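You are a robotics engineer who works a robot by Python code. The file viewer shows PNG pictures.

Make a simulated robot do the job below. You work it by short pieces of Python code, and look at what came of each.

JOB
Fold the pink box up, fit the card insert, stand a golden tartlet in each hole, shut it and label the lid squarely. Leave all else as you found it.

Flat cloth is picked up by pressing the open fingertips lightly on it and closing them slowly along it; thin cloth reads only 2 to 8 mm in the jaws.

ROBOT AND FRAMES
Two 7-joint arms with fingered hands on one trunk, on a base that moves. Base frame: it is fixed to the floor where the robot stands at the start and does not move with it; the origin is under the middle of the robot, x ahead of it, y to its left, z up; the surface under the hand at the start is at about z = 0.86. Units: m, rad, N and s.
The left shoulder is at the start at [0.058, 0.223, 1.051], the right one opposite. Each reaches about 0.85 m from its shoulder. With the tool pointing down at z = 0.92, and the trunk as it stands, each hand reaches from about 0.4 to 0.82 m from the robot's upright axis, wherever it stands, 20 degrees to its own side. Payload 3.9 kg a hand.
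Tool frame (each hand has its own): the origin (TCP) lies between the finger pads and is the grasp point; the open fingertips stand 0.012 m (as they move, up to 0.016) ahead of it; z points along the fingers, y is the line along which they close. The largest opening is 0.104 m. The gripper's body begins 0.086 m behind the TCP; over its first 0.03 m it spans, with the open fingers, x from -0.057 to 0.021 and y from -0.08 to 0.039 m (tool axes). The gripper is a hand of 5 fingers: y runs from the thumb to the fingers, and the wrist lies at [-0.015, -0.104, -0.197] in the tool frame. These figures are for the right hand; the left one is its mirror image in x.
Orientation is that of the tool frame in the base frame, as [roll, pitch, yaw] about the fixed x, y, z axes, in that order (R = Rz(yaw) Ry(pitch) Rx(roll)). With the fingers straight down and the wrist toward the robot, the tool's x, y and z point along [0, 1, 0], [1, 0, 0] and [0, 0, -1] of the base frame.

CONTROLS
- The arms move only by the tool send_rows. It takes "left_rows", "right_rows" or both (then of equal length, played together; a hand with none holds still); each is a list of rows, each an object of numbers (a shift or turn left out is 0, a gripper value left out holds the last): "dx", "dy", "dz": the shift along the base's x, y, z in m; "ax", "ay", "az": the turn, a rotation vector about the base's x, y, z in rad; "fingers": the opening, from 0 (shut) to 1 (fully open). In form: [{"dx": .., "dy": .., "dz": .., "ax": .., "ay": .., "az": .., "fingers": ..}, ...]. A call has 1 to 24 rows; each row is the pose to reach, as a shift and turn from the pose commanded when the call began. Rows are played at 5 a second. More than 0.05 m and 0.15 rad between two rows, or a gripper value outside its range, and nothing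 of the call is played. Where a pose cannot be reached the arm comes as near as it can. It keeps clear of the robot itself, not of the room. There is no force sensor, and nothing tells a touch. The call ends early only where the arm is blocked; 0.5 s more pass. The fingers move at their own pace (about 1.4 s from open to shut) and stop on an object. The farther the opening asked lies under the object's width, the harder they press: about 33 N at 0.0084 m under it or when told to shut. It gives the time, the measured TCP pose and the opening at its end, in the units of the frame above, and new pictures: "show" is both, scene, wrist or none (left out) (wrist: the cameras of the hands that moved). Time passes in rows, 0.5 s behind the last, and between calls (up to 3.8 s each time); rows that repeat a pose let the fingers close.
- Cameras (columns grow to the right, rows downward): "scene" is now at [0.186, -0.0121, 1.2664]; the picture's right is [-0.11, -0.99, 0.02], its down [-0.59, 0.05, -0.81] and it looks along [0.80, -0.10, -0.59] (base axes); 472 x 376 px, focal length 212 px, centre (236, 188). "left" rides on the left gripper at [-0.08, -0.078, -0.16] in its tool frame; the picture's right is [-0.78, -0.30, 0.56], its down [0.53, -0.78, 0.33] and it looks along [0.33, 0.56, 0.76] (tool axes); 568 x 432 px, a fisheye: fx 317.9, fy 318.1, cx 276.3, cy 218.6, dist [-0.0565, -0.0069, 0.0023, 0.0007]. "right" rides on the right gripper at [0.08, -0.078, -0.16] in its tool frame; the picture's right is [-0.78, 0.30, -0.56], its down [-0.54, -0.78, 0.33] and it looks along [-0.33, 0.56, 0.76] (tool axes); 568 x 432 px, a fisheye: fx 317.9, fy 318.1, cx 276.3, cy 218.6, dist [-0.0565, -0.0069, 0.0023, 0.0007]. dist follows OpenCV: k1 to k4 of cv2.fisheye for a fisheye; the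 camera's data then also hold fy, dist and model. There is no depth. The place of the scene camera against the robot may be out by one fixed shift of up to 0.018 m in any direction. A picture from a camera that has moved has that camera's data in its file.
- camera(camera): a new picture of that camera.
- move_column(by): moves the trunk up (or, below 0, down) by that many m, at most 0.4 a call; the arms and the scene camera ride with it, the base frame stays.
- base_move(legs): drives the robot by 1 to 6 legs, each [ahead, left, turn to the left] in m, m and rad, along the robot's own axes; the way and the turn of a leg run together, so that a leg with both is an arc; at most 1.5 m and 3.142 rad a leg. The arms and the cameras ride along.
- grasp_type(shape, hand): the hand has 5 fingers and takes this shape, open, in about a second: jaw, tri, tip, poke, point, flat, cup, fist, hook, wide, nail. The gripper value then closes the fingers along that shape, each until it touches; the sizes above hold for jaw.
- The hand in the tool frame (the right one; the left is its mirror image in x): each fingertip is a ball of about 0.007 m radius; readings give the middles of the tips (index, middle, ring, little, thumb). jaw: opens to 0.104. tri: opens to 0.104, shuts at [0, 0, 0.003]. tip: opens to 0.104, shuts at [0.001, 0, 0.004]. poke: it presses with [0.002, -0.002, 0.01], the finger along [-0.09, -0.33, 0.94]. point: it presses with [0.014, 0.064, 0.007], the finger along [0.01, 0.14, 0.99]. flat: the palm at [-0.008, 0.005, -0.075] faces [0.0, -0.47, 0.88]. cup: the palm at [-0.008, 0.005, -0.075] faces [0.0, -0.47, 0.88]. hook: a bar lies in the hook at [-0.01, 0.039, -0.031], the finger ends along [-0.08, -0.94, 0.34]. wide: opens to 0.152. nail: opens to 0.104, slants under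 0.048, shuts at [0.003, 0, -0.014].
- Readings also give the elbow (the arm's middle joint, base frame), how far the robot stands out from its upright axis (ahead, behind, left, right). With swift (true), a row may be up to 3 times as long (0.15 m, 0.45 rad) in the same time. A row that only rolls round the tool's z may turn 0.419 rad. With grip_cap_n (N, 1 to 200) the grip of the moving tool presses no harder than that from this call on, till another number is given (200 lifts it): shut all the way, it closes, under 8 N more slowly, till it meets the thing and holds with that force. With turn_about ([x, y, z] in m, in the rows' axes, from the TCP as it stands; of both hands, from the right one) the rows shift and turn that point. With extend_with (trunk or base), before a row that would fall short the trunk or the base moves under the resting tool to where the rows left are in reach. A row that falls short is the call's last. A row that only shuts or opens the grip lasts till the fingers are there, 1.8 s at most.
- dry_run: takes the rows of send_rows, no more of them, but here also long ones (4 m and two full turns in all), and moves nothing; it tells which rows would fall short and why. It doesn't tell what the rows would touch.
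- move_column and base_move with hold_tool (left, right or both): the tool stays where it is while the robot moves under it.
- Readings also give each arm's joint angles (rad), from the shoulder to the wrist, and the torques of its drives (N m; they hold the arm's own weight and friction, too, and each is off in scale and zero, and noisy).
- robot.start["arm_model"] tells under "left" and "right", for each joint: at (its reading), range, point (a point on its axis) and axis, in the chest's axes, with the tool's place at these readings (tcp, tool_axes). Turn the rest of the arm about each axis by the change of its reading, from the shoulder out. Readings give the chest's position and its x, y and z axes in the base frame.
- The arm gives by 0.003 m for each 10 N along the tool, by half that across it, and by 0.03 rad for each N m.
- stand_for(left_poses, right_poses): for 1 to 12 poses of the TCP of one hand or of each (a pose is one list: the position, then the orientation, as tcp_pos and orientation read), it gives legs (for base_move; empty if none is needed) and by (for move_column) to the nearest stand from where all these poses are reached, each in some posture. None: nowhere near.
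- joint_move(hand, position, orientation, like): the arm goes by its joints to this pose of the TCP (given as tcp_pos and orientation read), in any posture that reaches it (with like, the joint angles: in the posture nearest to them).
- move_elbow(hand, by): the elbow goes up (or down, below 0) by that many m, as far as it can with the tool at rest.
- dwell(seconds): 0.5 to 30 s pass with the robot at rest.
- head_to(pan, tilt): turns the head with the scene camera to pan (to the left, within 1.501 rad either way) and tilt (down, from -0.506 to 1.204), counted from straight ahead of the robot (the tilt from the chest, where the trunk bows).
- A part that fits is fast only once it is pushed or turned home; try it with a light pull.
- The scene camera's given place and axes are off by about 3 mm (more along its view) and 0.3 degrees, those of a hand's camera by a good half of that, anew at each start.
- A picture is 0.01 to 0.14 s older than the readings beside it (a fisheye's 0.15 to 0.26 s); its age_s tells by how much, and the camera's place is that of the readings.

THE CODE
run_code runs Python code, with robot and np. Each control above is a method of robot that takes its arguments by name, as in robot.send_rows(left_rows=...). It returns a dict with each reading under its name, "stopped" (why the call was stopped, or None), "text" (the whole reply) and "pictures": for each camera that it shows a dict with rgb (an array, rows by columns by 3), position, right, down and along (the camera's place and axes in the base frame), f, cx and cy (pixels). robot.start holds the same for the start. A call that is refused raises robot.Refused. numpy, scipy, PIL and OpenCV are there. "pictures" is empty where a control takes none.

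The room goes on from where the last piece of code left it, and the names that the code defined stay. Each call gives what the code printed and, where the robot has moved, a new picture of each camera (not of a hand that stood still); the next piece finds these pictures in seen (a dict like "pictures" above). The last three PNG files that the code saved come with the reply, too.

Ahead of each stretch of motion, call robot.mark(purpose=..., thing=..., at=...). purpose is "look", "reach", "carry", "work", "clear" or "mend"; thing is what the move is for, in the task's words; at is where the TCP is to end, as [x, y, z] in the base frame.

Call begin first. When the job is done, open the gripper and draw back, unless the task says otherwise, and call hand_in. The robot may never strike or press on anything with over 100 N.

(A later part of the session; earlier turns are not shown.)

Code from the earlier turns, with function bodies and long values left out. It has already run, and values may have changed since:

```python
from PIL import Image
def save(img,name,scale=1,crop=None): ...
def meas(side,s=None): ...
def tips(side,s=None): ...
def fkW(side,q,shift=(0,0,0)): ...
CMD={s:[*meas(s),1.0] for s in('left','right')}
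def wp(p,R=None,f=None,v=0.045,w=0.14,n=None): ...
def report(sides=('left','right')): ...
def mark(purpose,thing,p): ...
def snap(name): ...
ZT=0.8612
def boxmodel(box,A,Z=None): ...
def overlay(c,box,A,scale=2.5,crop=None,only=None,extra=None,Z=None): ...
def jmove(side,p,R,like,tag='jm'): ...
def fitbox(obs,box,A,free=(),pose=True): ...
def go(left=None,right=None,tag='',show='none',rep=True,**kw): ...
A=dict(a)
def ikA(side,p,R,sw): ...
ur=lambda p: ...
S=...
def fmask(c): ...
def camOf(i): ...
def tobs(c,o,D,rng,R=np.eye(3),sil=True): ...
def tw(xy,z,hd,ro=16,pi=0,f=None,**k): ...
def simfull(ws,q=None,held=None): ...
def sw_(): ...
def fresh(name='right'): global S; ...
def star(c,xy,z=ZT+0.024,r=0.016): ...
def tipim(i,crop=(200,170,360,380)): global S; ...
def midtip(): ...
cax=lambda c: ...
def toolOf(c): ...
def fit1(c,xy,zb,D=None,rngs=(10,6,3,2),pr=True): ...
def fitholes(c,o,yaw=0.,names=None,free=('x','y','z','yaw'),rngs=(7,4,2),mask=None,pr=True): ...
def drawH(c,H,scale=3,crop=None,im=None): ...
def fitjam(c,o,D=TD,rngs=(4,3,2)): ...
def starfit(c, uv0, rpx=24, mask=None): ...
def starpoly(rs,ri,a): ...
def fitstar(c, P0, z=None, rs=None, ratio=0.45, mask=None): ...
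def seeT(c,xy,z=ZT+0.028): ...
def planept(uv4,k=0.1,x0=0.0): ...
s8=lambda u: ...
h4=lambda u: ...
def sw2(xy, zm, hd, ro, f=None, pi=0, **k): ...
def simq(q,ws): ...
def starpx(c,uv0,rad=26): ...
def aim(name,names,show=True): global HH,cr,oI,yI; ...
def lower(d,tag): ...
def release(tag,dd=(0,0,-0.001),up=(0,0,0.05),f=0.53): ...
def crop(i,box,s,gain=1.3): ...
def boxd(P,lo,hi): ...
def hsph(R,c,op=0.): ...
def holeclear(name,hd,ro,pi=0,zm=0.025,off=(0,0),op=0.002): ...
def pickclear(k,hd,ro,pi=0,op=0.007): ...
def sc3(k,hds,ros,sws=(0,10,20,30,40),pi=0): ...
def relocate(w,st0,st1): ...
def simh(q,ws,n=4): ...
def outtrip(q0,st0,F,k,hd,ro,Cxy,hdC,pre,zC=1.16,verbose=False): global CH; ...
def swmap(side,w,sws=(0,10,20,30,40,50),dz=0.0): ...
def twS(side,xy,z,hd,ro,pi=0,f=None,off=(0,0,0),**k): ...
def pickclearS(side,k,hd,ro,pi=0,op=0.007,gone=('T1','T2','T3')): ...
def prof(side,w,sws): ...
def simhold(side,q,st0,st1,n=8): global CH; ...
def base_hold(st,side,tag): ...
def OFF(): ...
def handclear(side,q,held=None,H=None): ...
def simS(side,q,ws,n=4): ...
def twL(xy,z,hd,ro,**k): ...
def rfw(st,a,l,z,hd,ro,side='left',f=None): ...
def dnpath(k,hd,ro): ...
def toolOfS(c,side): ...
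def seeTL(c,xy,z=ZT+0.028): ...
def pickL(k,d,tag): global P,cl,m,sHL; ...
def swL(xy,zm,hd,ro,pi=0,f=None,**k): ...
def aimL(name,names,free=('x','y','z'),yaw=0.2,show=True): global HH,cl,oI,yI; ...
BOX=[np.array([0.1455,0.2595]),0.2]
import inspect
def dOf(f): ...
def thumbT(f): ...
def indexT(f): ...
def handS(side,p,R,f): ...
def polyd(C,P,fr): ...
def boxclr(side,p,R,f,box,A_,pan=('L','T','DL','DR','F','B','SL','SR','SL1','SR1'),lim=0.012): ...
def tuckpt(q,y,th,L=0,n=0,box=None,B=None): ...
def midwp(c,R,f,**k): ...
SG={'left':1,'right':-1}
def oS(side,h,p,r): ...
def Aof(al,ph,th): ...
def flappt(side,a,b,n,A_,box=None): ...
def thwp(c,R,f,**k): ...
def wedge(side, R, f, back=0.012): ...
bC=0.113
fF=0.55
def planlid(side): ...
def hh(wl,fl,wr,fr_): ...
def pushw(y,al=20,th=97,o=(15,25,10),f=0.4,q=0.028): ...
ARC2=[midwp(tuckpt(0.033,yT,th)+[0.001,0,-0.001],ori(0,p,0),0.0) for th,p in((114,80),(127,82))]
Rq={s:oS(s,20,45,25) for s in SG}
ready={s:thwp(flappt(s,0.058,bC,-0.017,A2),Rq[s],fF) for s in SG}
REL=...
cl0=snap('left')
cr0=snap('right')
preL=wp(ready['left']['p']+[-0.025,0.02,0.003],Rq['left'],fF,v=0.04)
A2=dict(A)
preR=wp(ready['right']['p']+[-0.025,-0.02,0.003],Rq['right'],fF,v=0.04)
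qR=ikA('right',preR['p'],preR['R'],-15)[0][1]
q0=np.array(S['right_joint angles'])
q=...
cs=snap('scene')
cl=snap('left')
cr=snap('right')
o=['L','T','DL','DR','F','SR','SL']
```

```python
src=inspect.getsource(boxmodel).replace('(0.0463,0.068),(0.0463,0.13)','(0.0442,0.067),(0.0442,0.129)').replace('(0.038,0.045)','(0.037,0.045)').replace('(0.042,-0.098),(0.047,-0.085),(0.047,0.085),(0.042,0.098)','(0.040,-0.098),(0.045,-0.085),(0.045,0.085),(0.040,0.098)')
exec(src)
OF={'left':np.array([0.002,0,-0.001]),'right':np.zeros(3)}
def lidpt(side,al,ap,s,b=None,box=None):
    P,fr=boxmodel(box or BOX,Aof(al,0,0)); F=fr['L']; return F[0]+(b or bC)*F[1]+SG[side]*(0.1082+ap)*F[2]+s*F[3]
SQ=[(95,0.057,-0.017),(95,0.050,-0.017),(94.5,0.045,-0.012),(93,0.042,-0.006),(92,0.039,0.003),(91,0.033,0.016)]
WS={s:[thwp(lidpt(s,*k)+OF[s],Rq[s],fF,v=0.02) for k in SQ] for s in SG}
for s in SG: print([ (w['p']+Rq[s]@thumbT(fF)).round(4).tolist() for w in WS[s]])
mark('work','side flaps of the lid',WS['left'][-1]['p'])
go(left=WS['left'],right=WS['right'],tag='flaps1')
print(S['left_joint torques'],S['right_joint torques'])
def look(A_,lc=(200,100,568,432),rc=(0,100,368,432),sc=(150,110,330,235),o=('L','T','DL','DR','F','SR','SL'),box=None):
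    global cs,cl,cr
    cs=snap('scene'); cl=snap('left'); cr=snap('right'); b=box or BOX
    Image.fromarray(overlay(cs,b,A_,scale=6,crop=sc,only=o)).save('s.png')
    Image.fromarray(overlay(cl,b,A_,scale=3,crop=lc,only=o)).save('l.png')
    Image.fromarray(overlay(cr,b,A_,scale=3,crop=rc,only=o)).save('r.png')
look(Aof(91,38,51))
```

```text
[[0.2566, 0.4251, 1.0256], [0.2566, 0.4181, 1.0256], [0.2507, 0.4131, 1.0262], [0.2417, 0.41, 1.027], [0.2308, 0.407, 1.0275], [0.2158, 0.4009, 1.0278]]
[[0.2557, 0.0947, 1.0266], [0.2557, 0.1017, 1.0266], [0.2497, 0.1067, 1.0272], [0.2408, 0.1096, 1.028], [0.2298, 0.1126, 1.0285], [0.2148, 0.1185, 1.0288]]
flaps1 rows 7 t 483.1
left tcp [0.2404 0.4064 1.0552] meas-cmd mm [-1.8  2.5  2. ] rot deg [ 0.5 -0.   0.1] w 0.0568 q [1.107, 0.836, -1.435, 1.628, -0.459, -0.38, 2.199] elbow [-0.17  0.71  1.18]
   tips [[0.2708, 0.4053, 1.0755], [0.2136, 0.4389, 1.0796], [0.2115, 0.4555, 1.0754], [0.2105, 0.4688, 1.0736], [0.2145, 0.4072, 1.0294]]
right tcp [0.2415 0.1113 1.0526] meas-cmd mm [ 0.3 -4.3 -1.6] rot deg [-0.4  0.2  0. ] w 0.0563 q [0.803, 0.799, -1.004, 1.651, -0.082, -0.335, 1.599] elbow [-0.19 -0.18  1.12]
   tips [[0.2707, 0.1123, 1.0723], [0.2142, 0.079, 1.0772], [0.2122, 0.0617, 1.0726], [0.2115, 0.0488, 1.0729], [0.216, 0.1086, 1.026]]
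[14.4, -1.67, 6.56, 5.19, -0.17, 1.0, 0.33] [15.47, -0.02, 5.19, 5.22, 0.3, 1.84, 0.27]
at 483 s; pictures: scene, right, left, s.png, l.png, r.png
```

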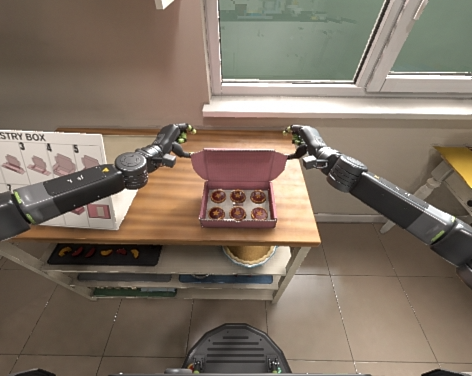

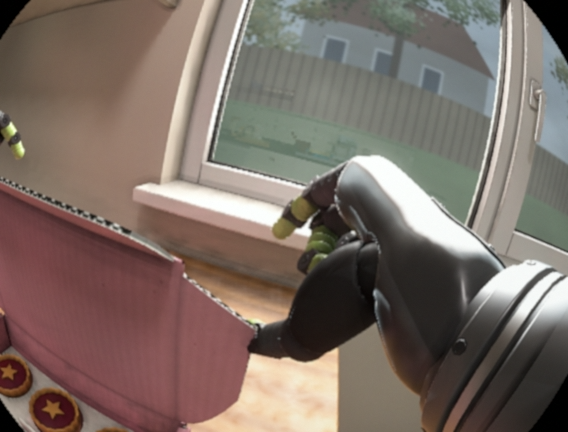

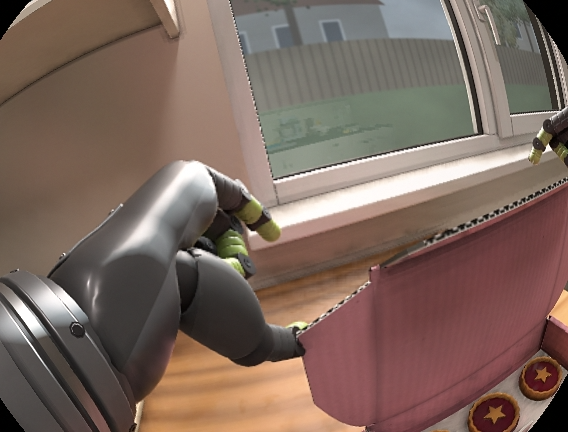

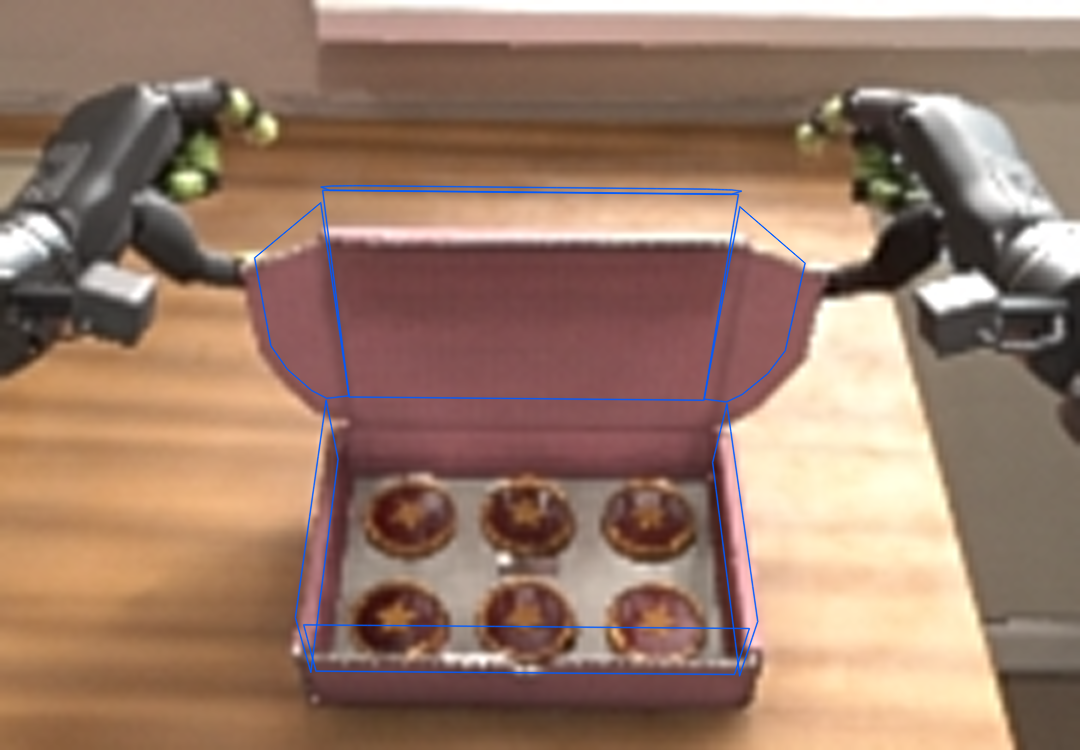

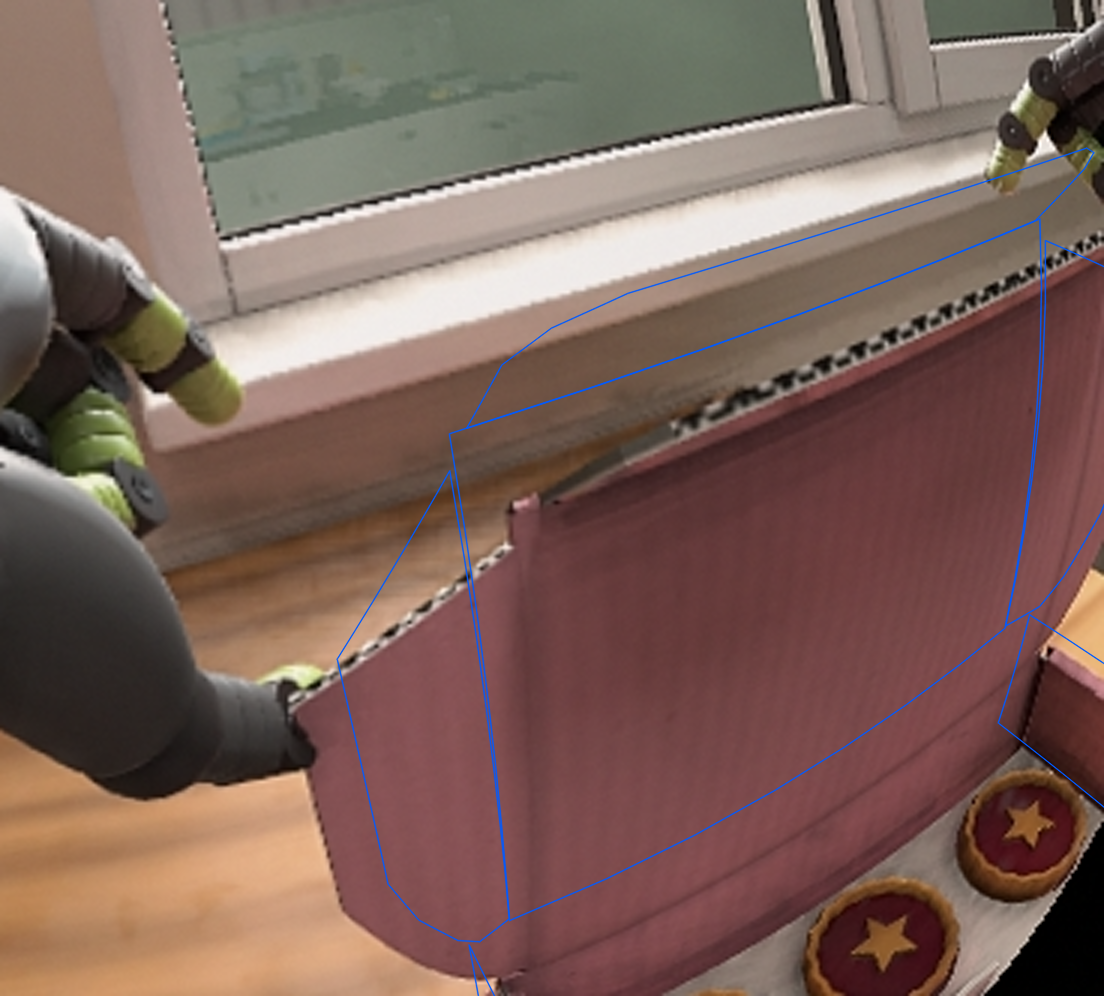

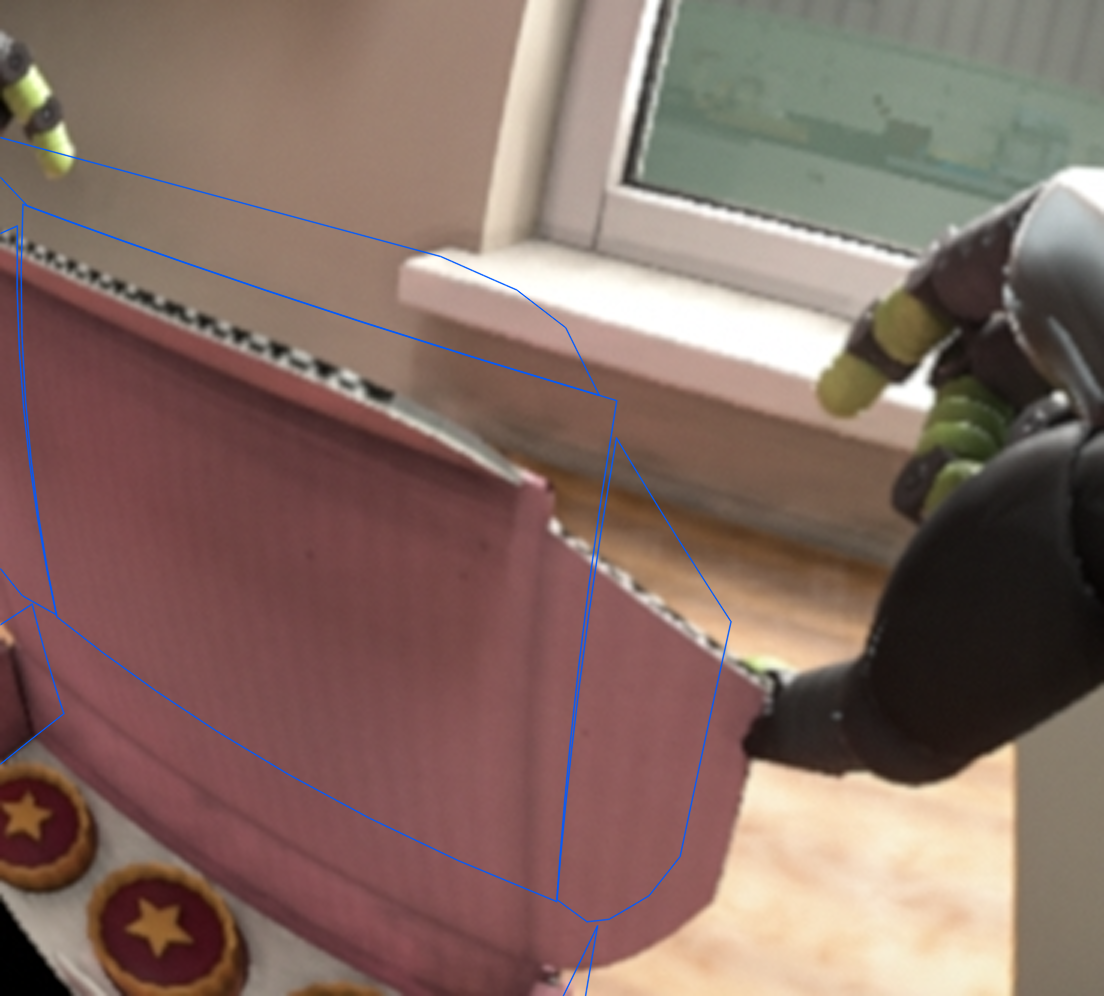

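```python
def uvL(x,y,c=(200,100),s=3): return np.array([(x+0.5)/s-0.5+c[0],(y+0.5)/s-0.5+c[1]])
def uvR(x,y): return uvL(x,y,(0,100))
def uvS(x,y): return uvL(x,y,(150,110),6)
obs=[(cl,'L',(0.152,0.1082),uvL(515,503)),(cl,'DL',(0.0442,0.129),uvL(293,708)),(cl,'DL',(0.0442,0.067),uvL(343,910)),(cl,'DL',(0.002,0.145),uvL(508,546)),
     (cr,'L',(0.152,-0.1082),uvR(546,485)),(cr,'DR',(0.0442,0.129),uvR(772,688)),(cr,'DR',(0.0442,0.067),uvR(714,900)),(cr,'DR',(0.002,0.145),uvR(553,523)),
     (cr,'L',(0,-0.1082),uvR(538,965)),(cl,'L',(0,0.1082),uvL(518,972)),
     (cs,'F',(0.0535,0.117),uvS(299,659)),(cs,'F',(0.0535,-0.117),uvS(755,660)),(cs,'F',(0,0.117),uvS(312,702)),(cs,'F',(0,-0.117),uvS(744,704))]
b1,a1=fitbox(obs,[np.array([0.127,0.26]),0.2],Aof(86,10,51),free=('L','DL','DR'))
o=('L','T','DL','DR','F','SR','SL')
Image.fromarray(overlay(cs,b1,a1,scale=6,crop=(150,110,330,235),only=o)).save('s.png')
Image.fromarray(overlay(cl,b1,a1,scale=3,crop=(200,100,568,432),only=o)).save('l.png')
Image.fromarray(overlay(cr,b1,a1,scale=3,crop=(0,100,368,432),only=o)).save('r.png')
P,fr=boxmodel(b1,a1)
for s,k in(('left','DL'),('right','DR')):
    t=tips(s)[4]-fr[k][0]; print(s,'thumb a,b,n',np.round([t@fr[k][1],t@fr[k][2],t@fr[k][3]],4),S[s+'_fingertips'][4])
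```

```text
fit [array([0.1238, 0.2594]), np.float64(-0.17686888101432607)] {'L': 9.3, 'DL': 4.4, 'DR': 8.5} res [4.8 2.5 3.1 4.8 5.8 2.5 0.6 4.8 4.5 6.8 0.3 0.9 0.4 1.4]
left thumb a,b,n [ 0.0385  0.1131 -0.0188] [0.0033, -0.0364, 0.0016]
right thumb a,b,n [ 0.0391  0.1094 -0.0241] [-0.0055, -0.0365, 0.0016]
at 483 s; pictures: s.png, l.png, r.png
```

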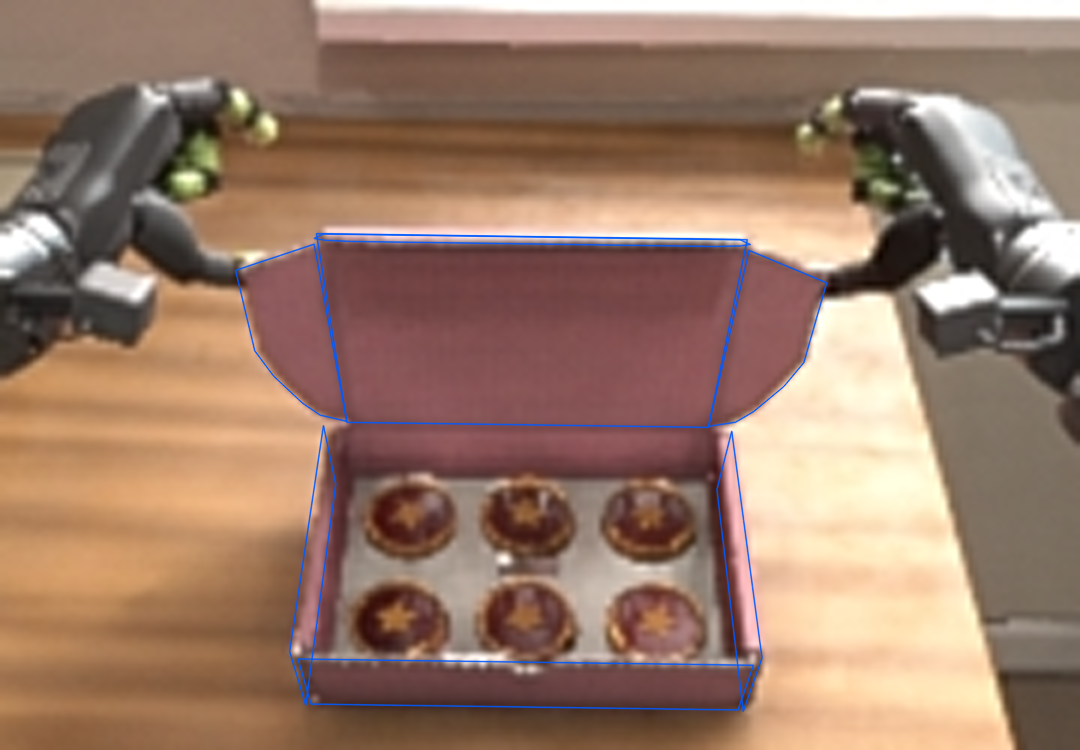

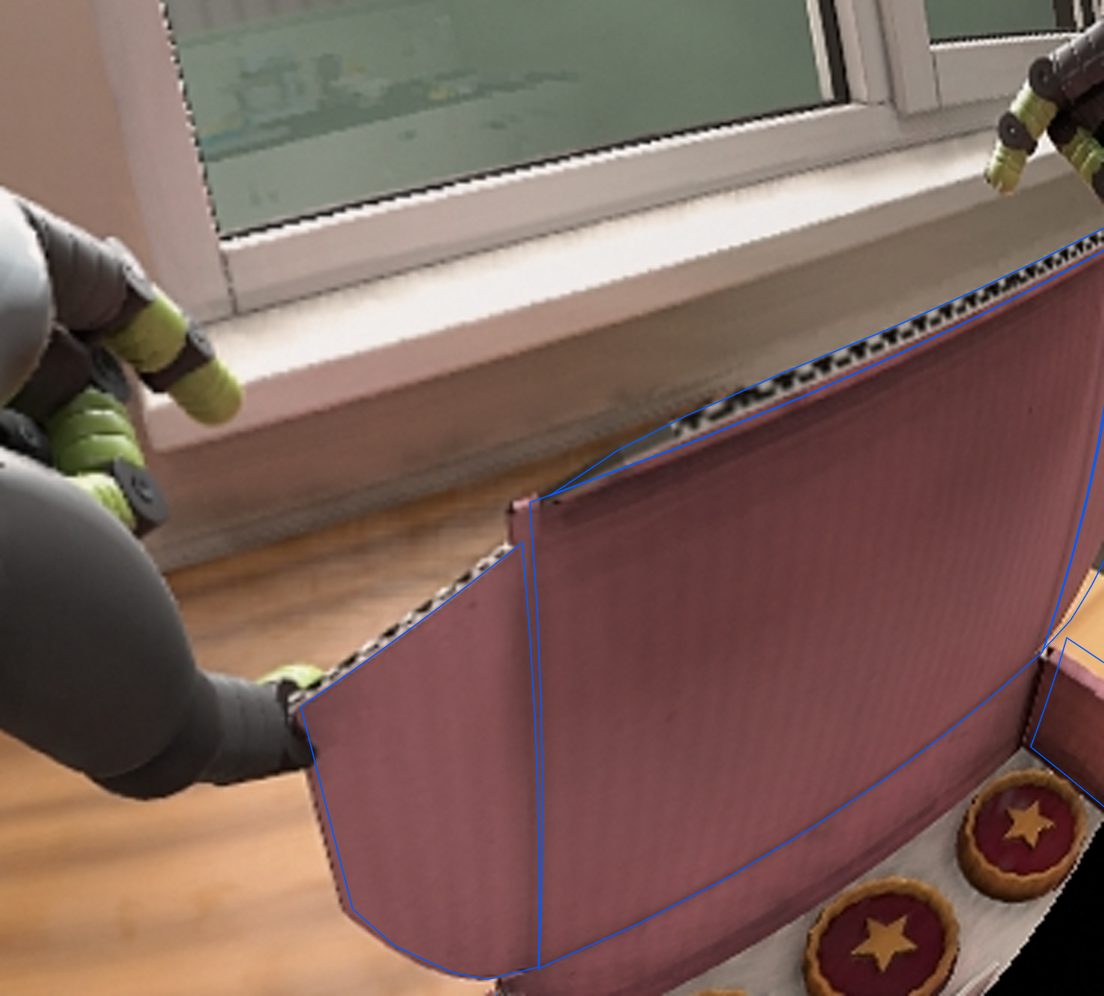

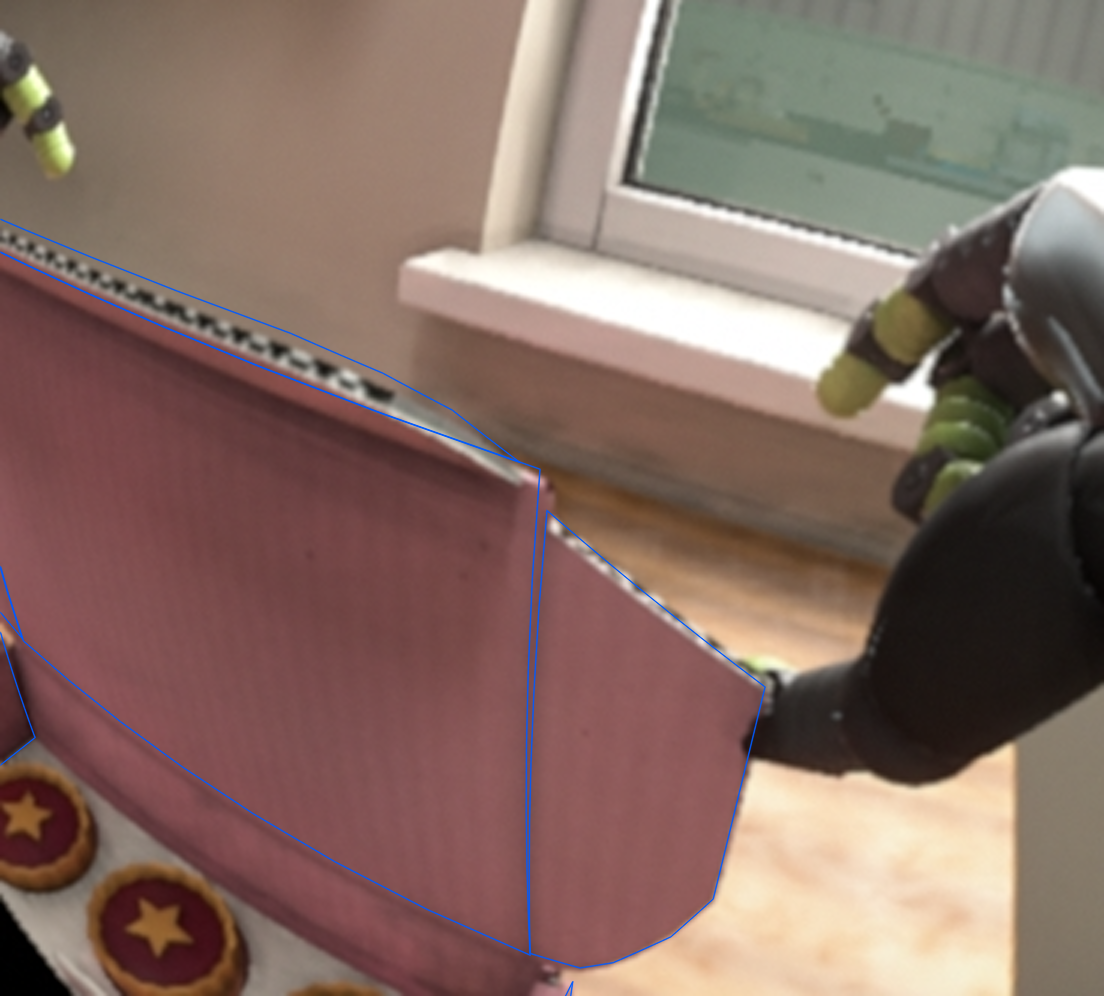

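```python
BOX=[np.array([0.1240,0.2596]),0.0]
def rel(side,dx,din,dz,R=None,**k): return wp(CMD[side][0]+[dx,-SG[side]*din,dz],R,None,**k)
steps=[(0.0005,0.003,-0.003),(0,0.006,-0.0035),(-0.004,0.009,-0.0035)]
WS={s:[rel(s,*k) for k in steps] for s in SG}
mark('work','side flaps of the lid',WS['left'][-1]['p'])
go(left=WS['left'],right=WS['right'],tag='flaps2')
print(S['left_joint torques'],S['right_joint torques'],S['left_fingertips'][4],S['right_fingertips'][4])
look(Aof(96,48,51))
```

```text
flaps2 rows 3 t 484.5
left tcp [0.2347 0.3919 1.0521] meas-cmd mm [-3.5 -3.   2.4] rot deg [0.1 0.2 0.1] w 0.0568 q [1.096, 0.817, -1.438, 1.649, -0.452, -0.421, 2.189] elbow [-0.17  0.71  1.17]
   tips [[0.2652, 0.3909, 1.0722], [0.208, 0.4246, 1.0764], [0.206, 0.4411, 1.072], [0.205, 0.4544, 1.0702], [0.2067, 0.3859, 1.0287]]
right tcp [0.2365 0.1252 1.051 ] meas-cmd mm [-0.7  0.7  0.3] rot deg [ 0.1  0.3 -0. ] w 0.0576 q [0.778, 0.771, -0.986, 1.672, -0.105, -0.368, 1.599] elbow [-0.19 -0.18  1.11]
   tips [[0.2657, 0.126, 1.0707], [0.2092, 0.0927, 1.0753], [0.2072, 0.0755, 1.0706], [0.2064, 0.0626, 1.0707], [0.206, 0.1351, 1.0291]]
[13.93, 3.74, 7.44, 2.5, -0.47, -0.26, -0.08] [15.42, 3.96, 7.46, 2.93, -0.29, 0.39, 0.09] [-0.0038, -0.0367, 0.0025] [0.0084, -0.0378, 0.0022]
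at 485 s; pictures: scene, right, left, s.png, l.png, r.png
```

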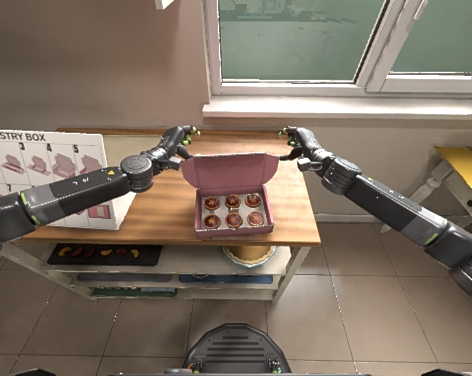

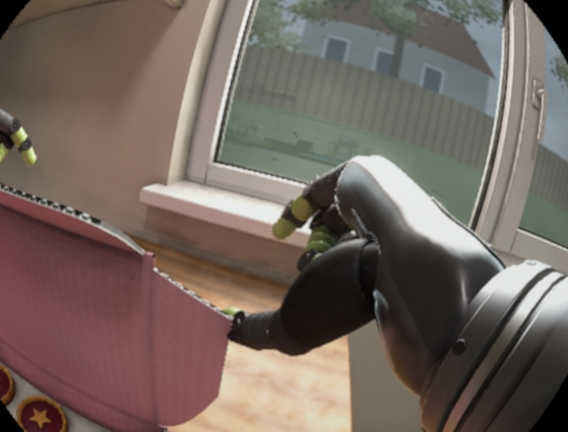

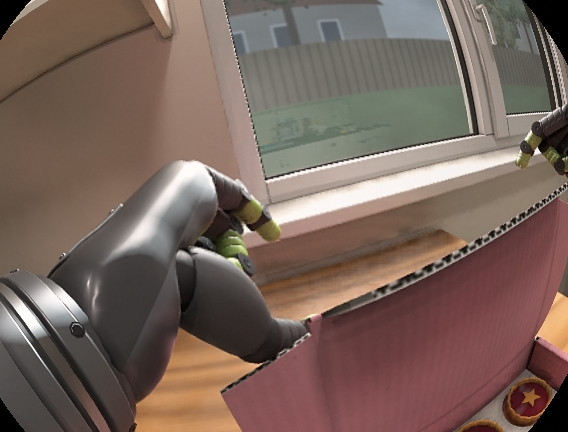

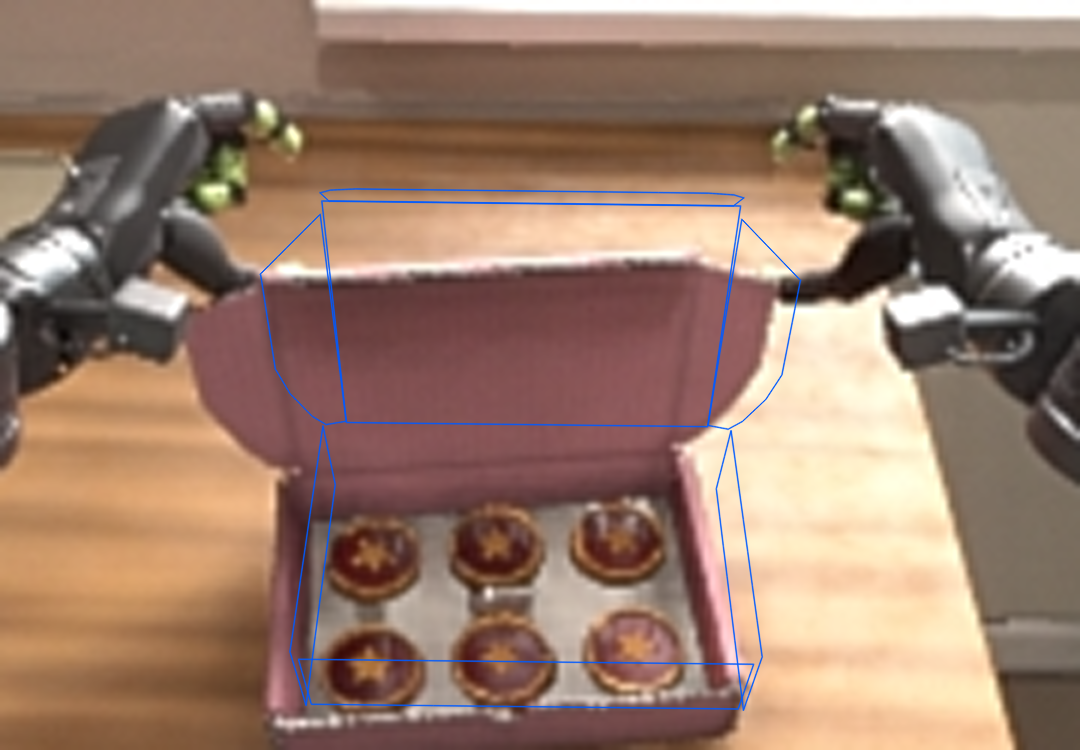

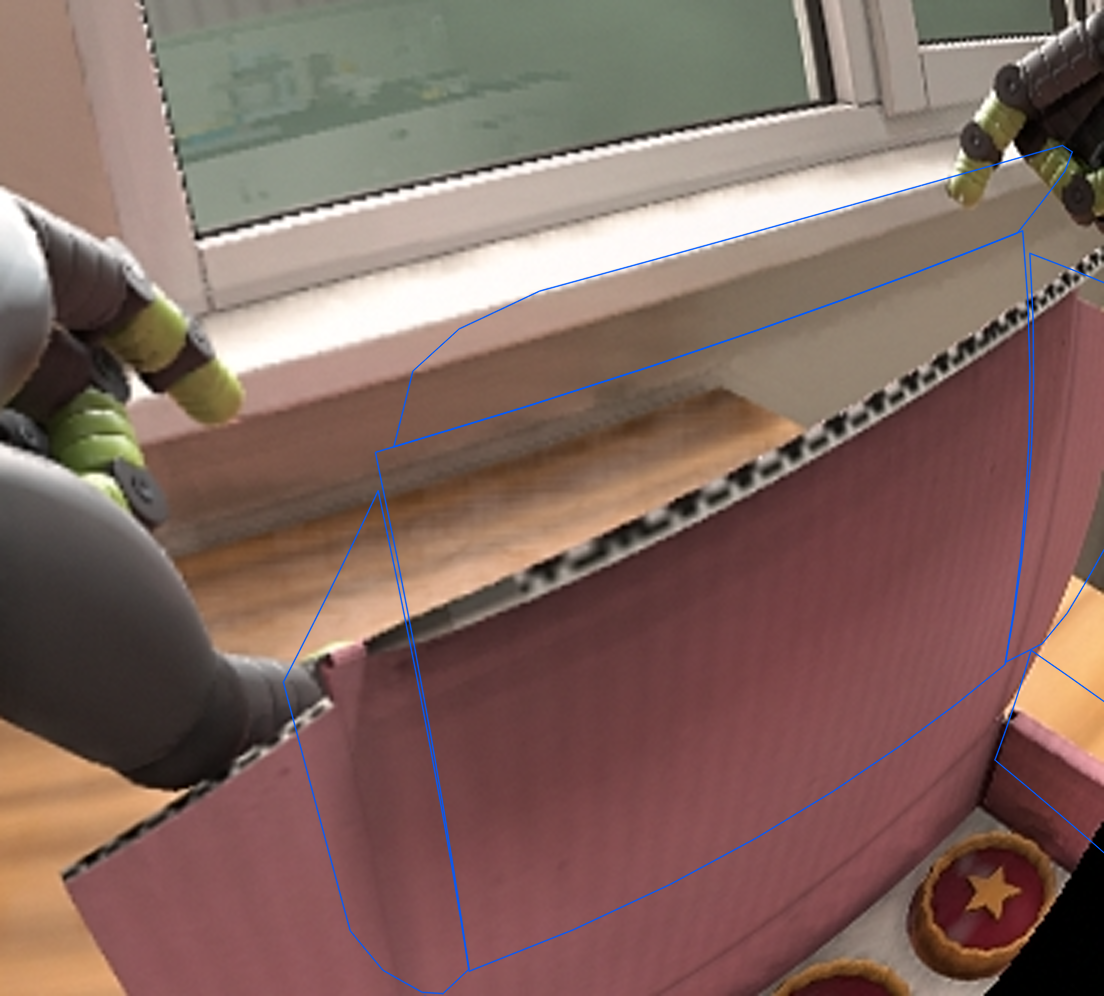

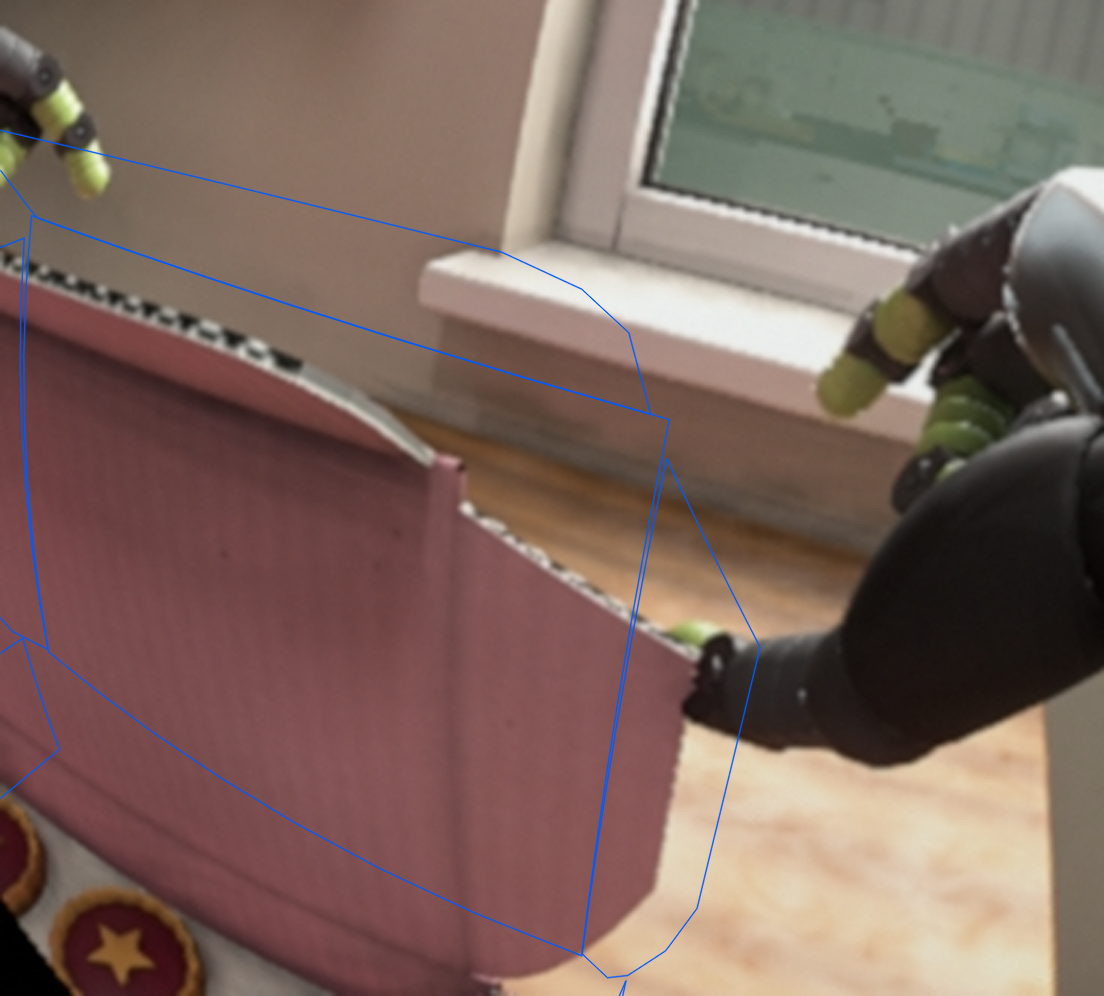

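```python
save(cs,'s0.png',6,(150,130,330,260))
obs=[(cl,'L',(0.152,0.1082),uvL(335,655)),(cl,'DL',(0.0442,0.129),uvL(68,878)),(cl,'DL',(0.002,0.145),uvL(330,706)),
     (cr,'L',(0.152,-0.1082),uvR(459,462)),(cr,'DR',(0.0442,0.129),uvR(698,656)),(cr,'DR',(0.0442,0.067),uvR(656,886)),(cr,'DR',(0.002,0.145),uvR(464,509)),
     (cr,'L',(0,-0.1082),uvR(472,972)),
     (cs,'F',(0.0535,0.117),uvS(274,724)),(cs,'F',(0.0535,-0.117),uvS(738,693)),(cs,'F',(0,-0.117),uvS(730,738)),(cs,'L',(0,0.1082),uvS(297,469)),(cs,'L',(0,-0.1082),uvS(670,446)),(cs,'DL',(0.0442,0.129),uvS(188,320))]
b1,a1=fitbox(obs,[np.array([0.10,0.275]),6],Aof(88,2,51),free=('L','DL','DR'))
o=('L','T','DL','DR','F','SR','SL','base')
Image.fromarray(overlay(cs,b1,a1,scale=6,crop=(150,130,330,260),only=o,extra={'edge':np.array([[0,0,ZT],[0,0.6,ZT]])})).save('s.png')
Image.fromarray(np.hstack([overlay(cl,b1,a1,scale=2,crop=(150,100,568,432),only=o),overlay(cr,b1,a1,scale=2,crop=(0,100,368,432),only=o)])).save('l.png')
P,fr=boxmodel(b1,a1); print(P['base'].round(3))
for s,k in(('left','DL'),('right','DR')):
    t=tips(s)[4]-fr[k][0]; print(s,'thumb a,b,n',np.round([t@fr[k][1],t@fr[k][2],t@fr[k][3]],4),S[s+'_fingertips'][4],boxclr(s,*meas(s),fF,b1,a1))
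```

```text
fit [array([0.0949, 0.2759]), np.float64(5.204135278314571)] {'L': 7.2, 'DL': 2.1, 'DR': 2.8} res [2.9 1.  3.3 3.9 0.8 0.4 4.2 1.1 0.6 0.3 1.1 0.5 0.7 1.8]
[[0.028 0.149 0.862]
 [0.184 0.164 0.862]
 [0.162 0.402 0.862]
 [0.006 0.388 0.862]]
left thumb a,b,n [-0.0103  0.1116 -0.0425] [-0.0038, -0.0367, 0.0025] {'th-L': 6.1, 'th-DL': -6.7}
right thumb a,b,n [ 0.0411  0.1129 -0.0214] [0.0084, -0.0378, 0.0022] {'th-DR': 1.4}
at 485 s; pictures: s0.png, s.png, l.png
```

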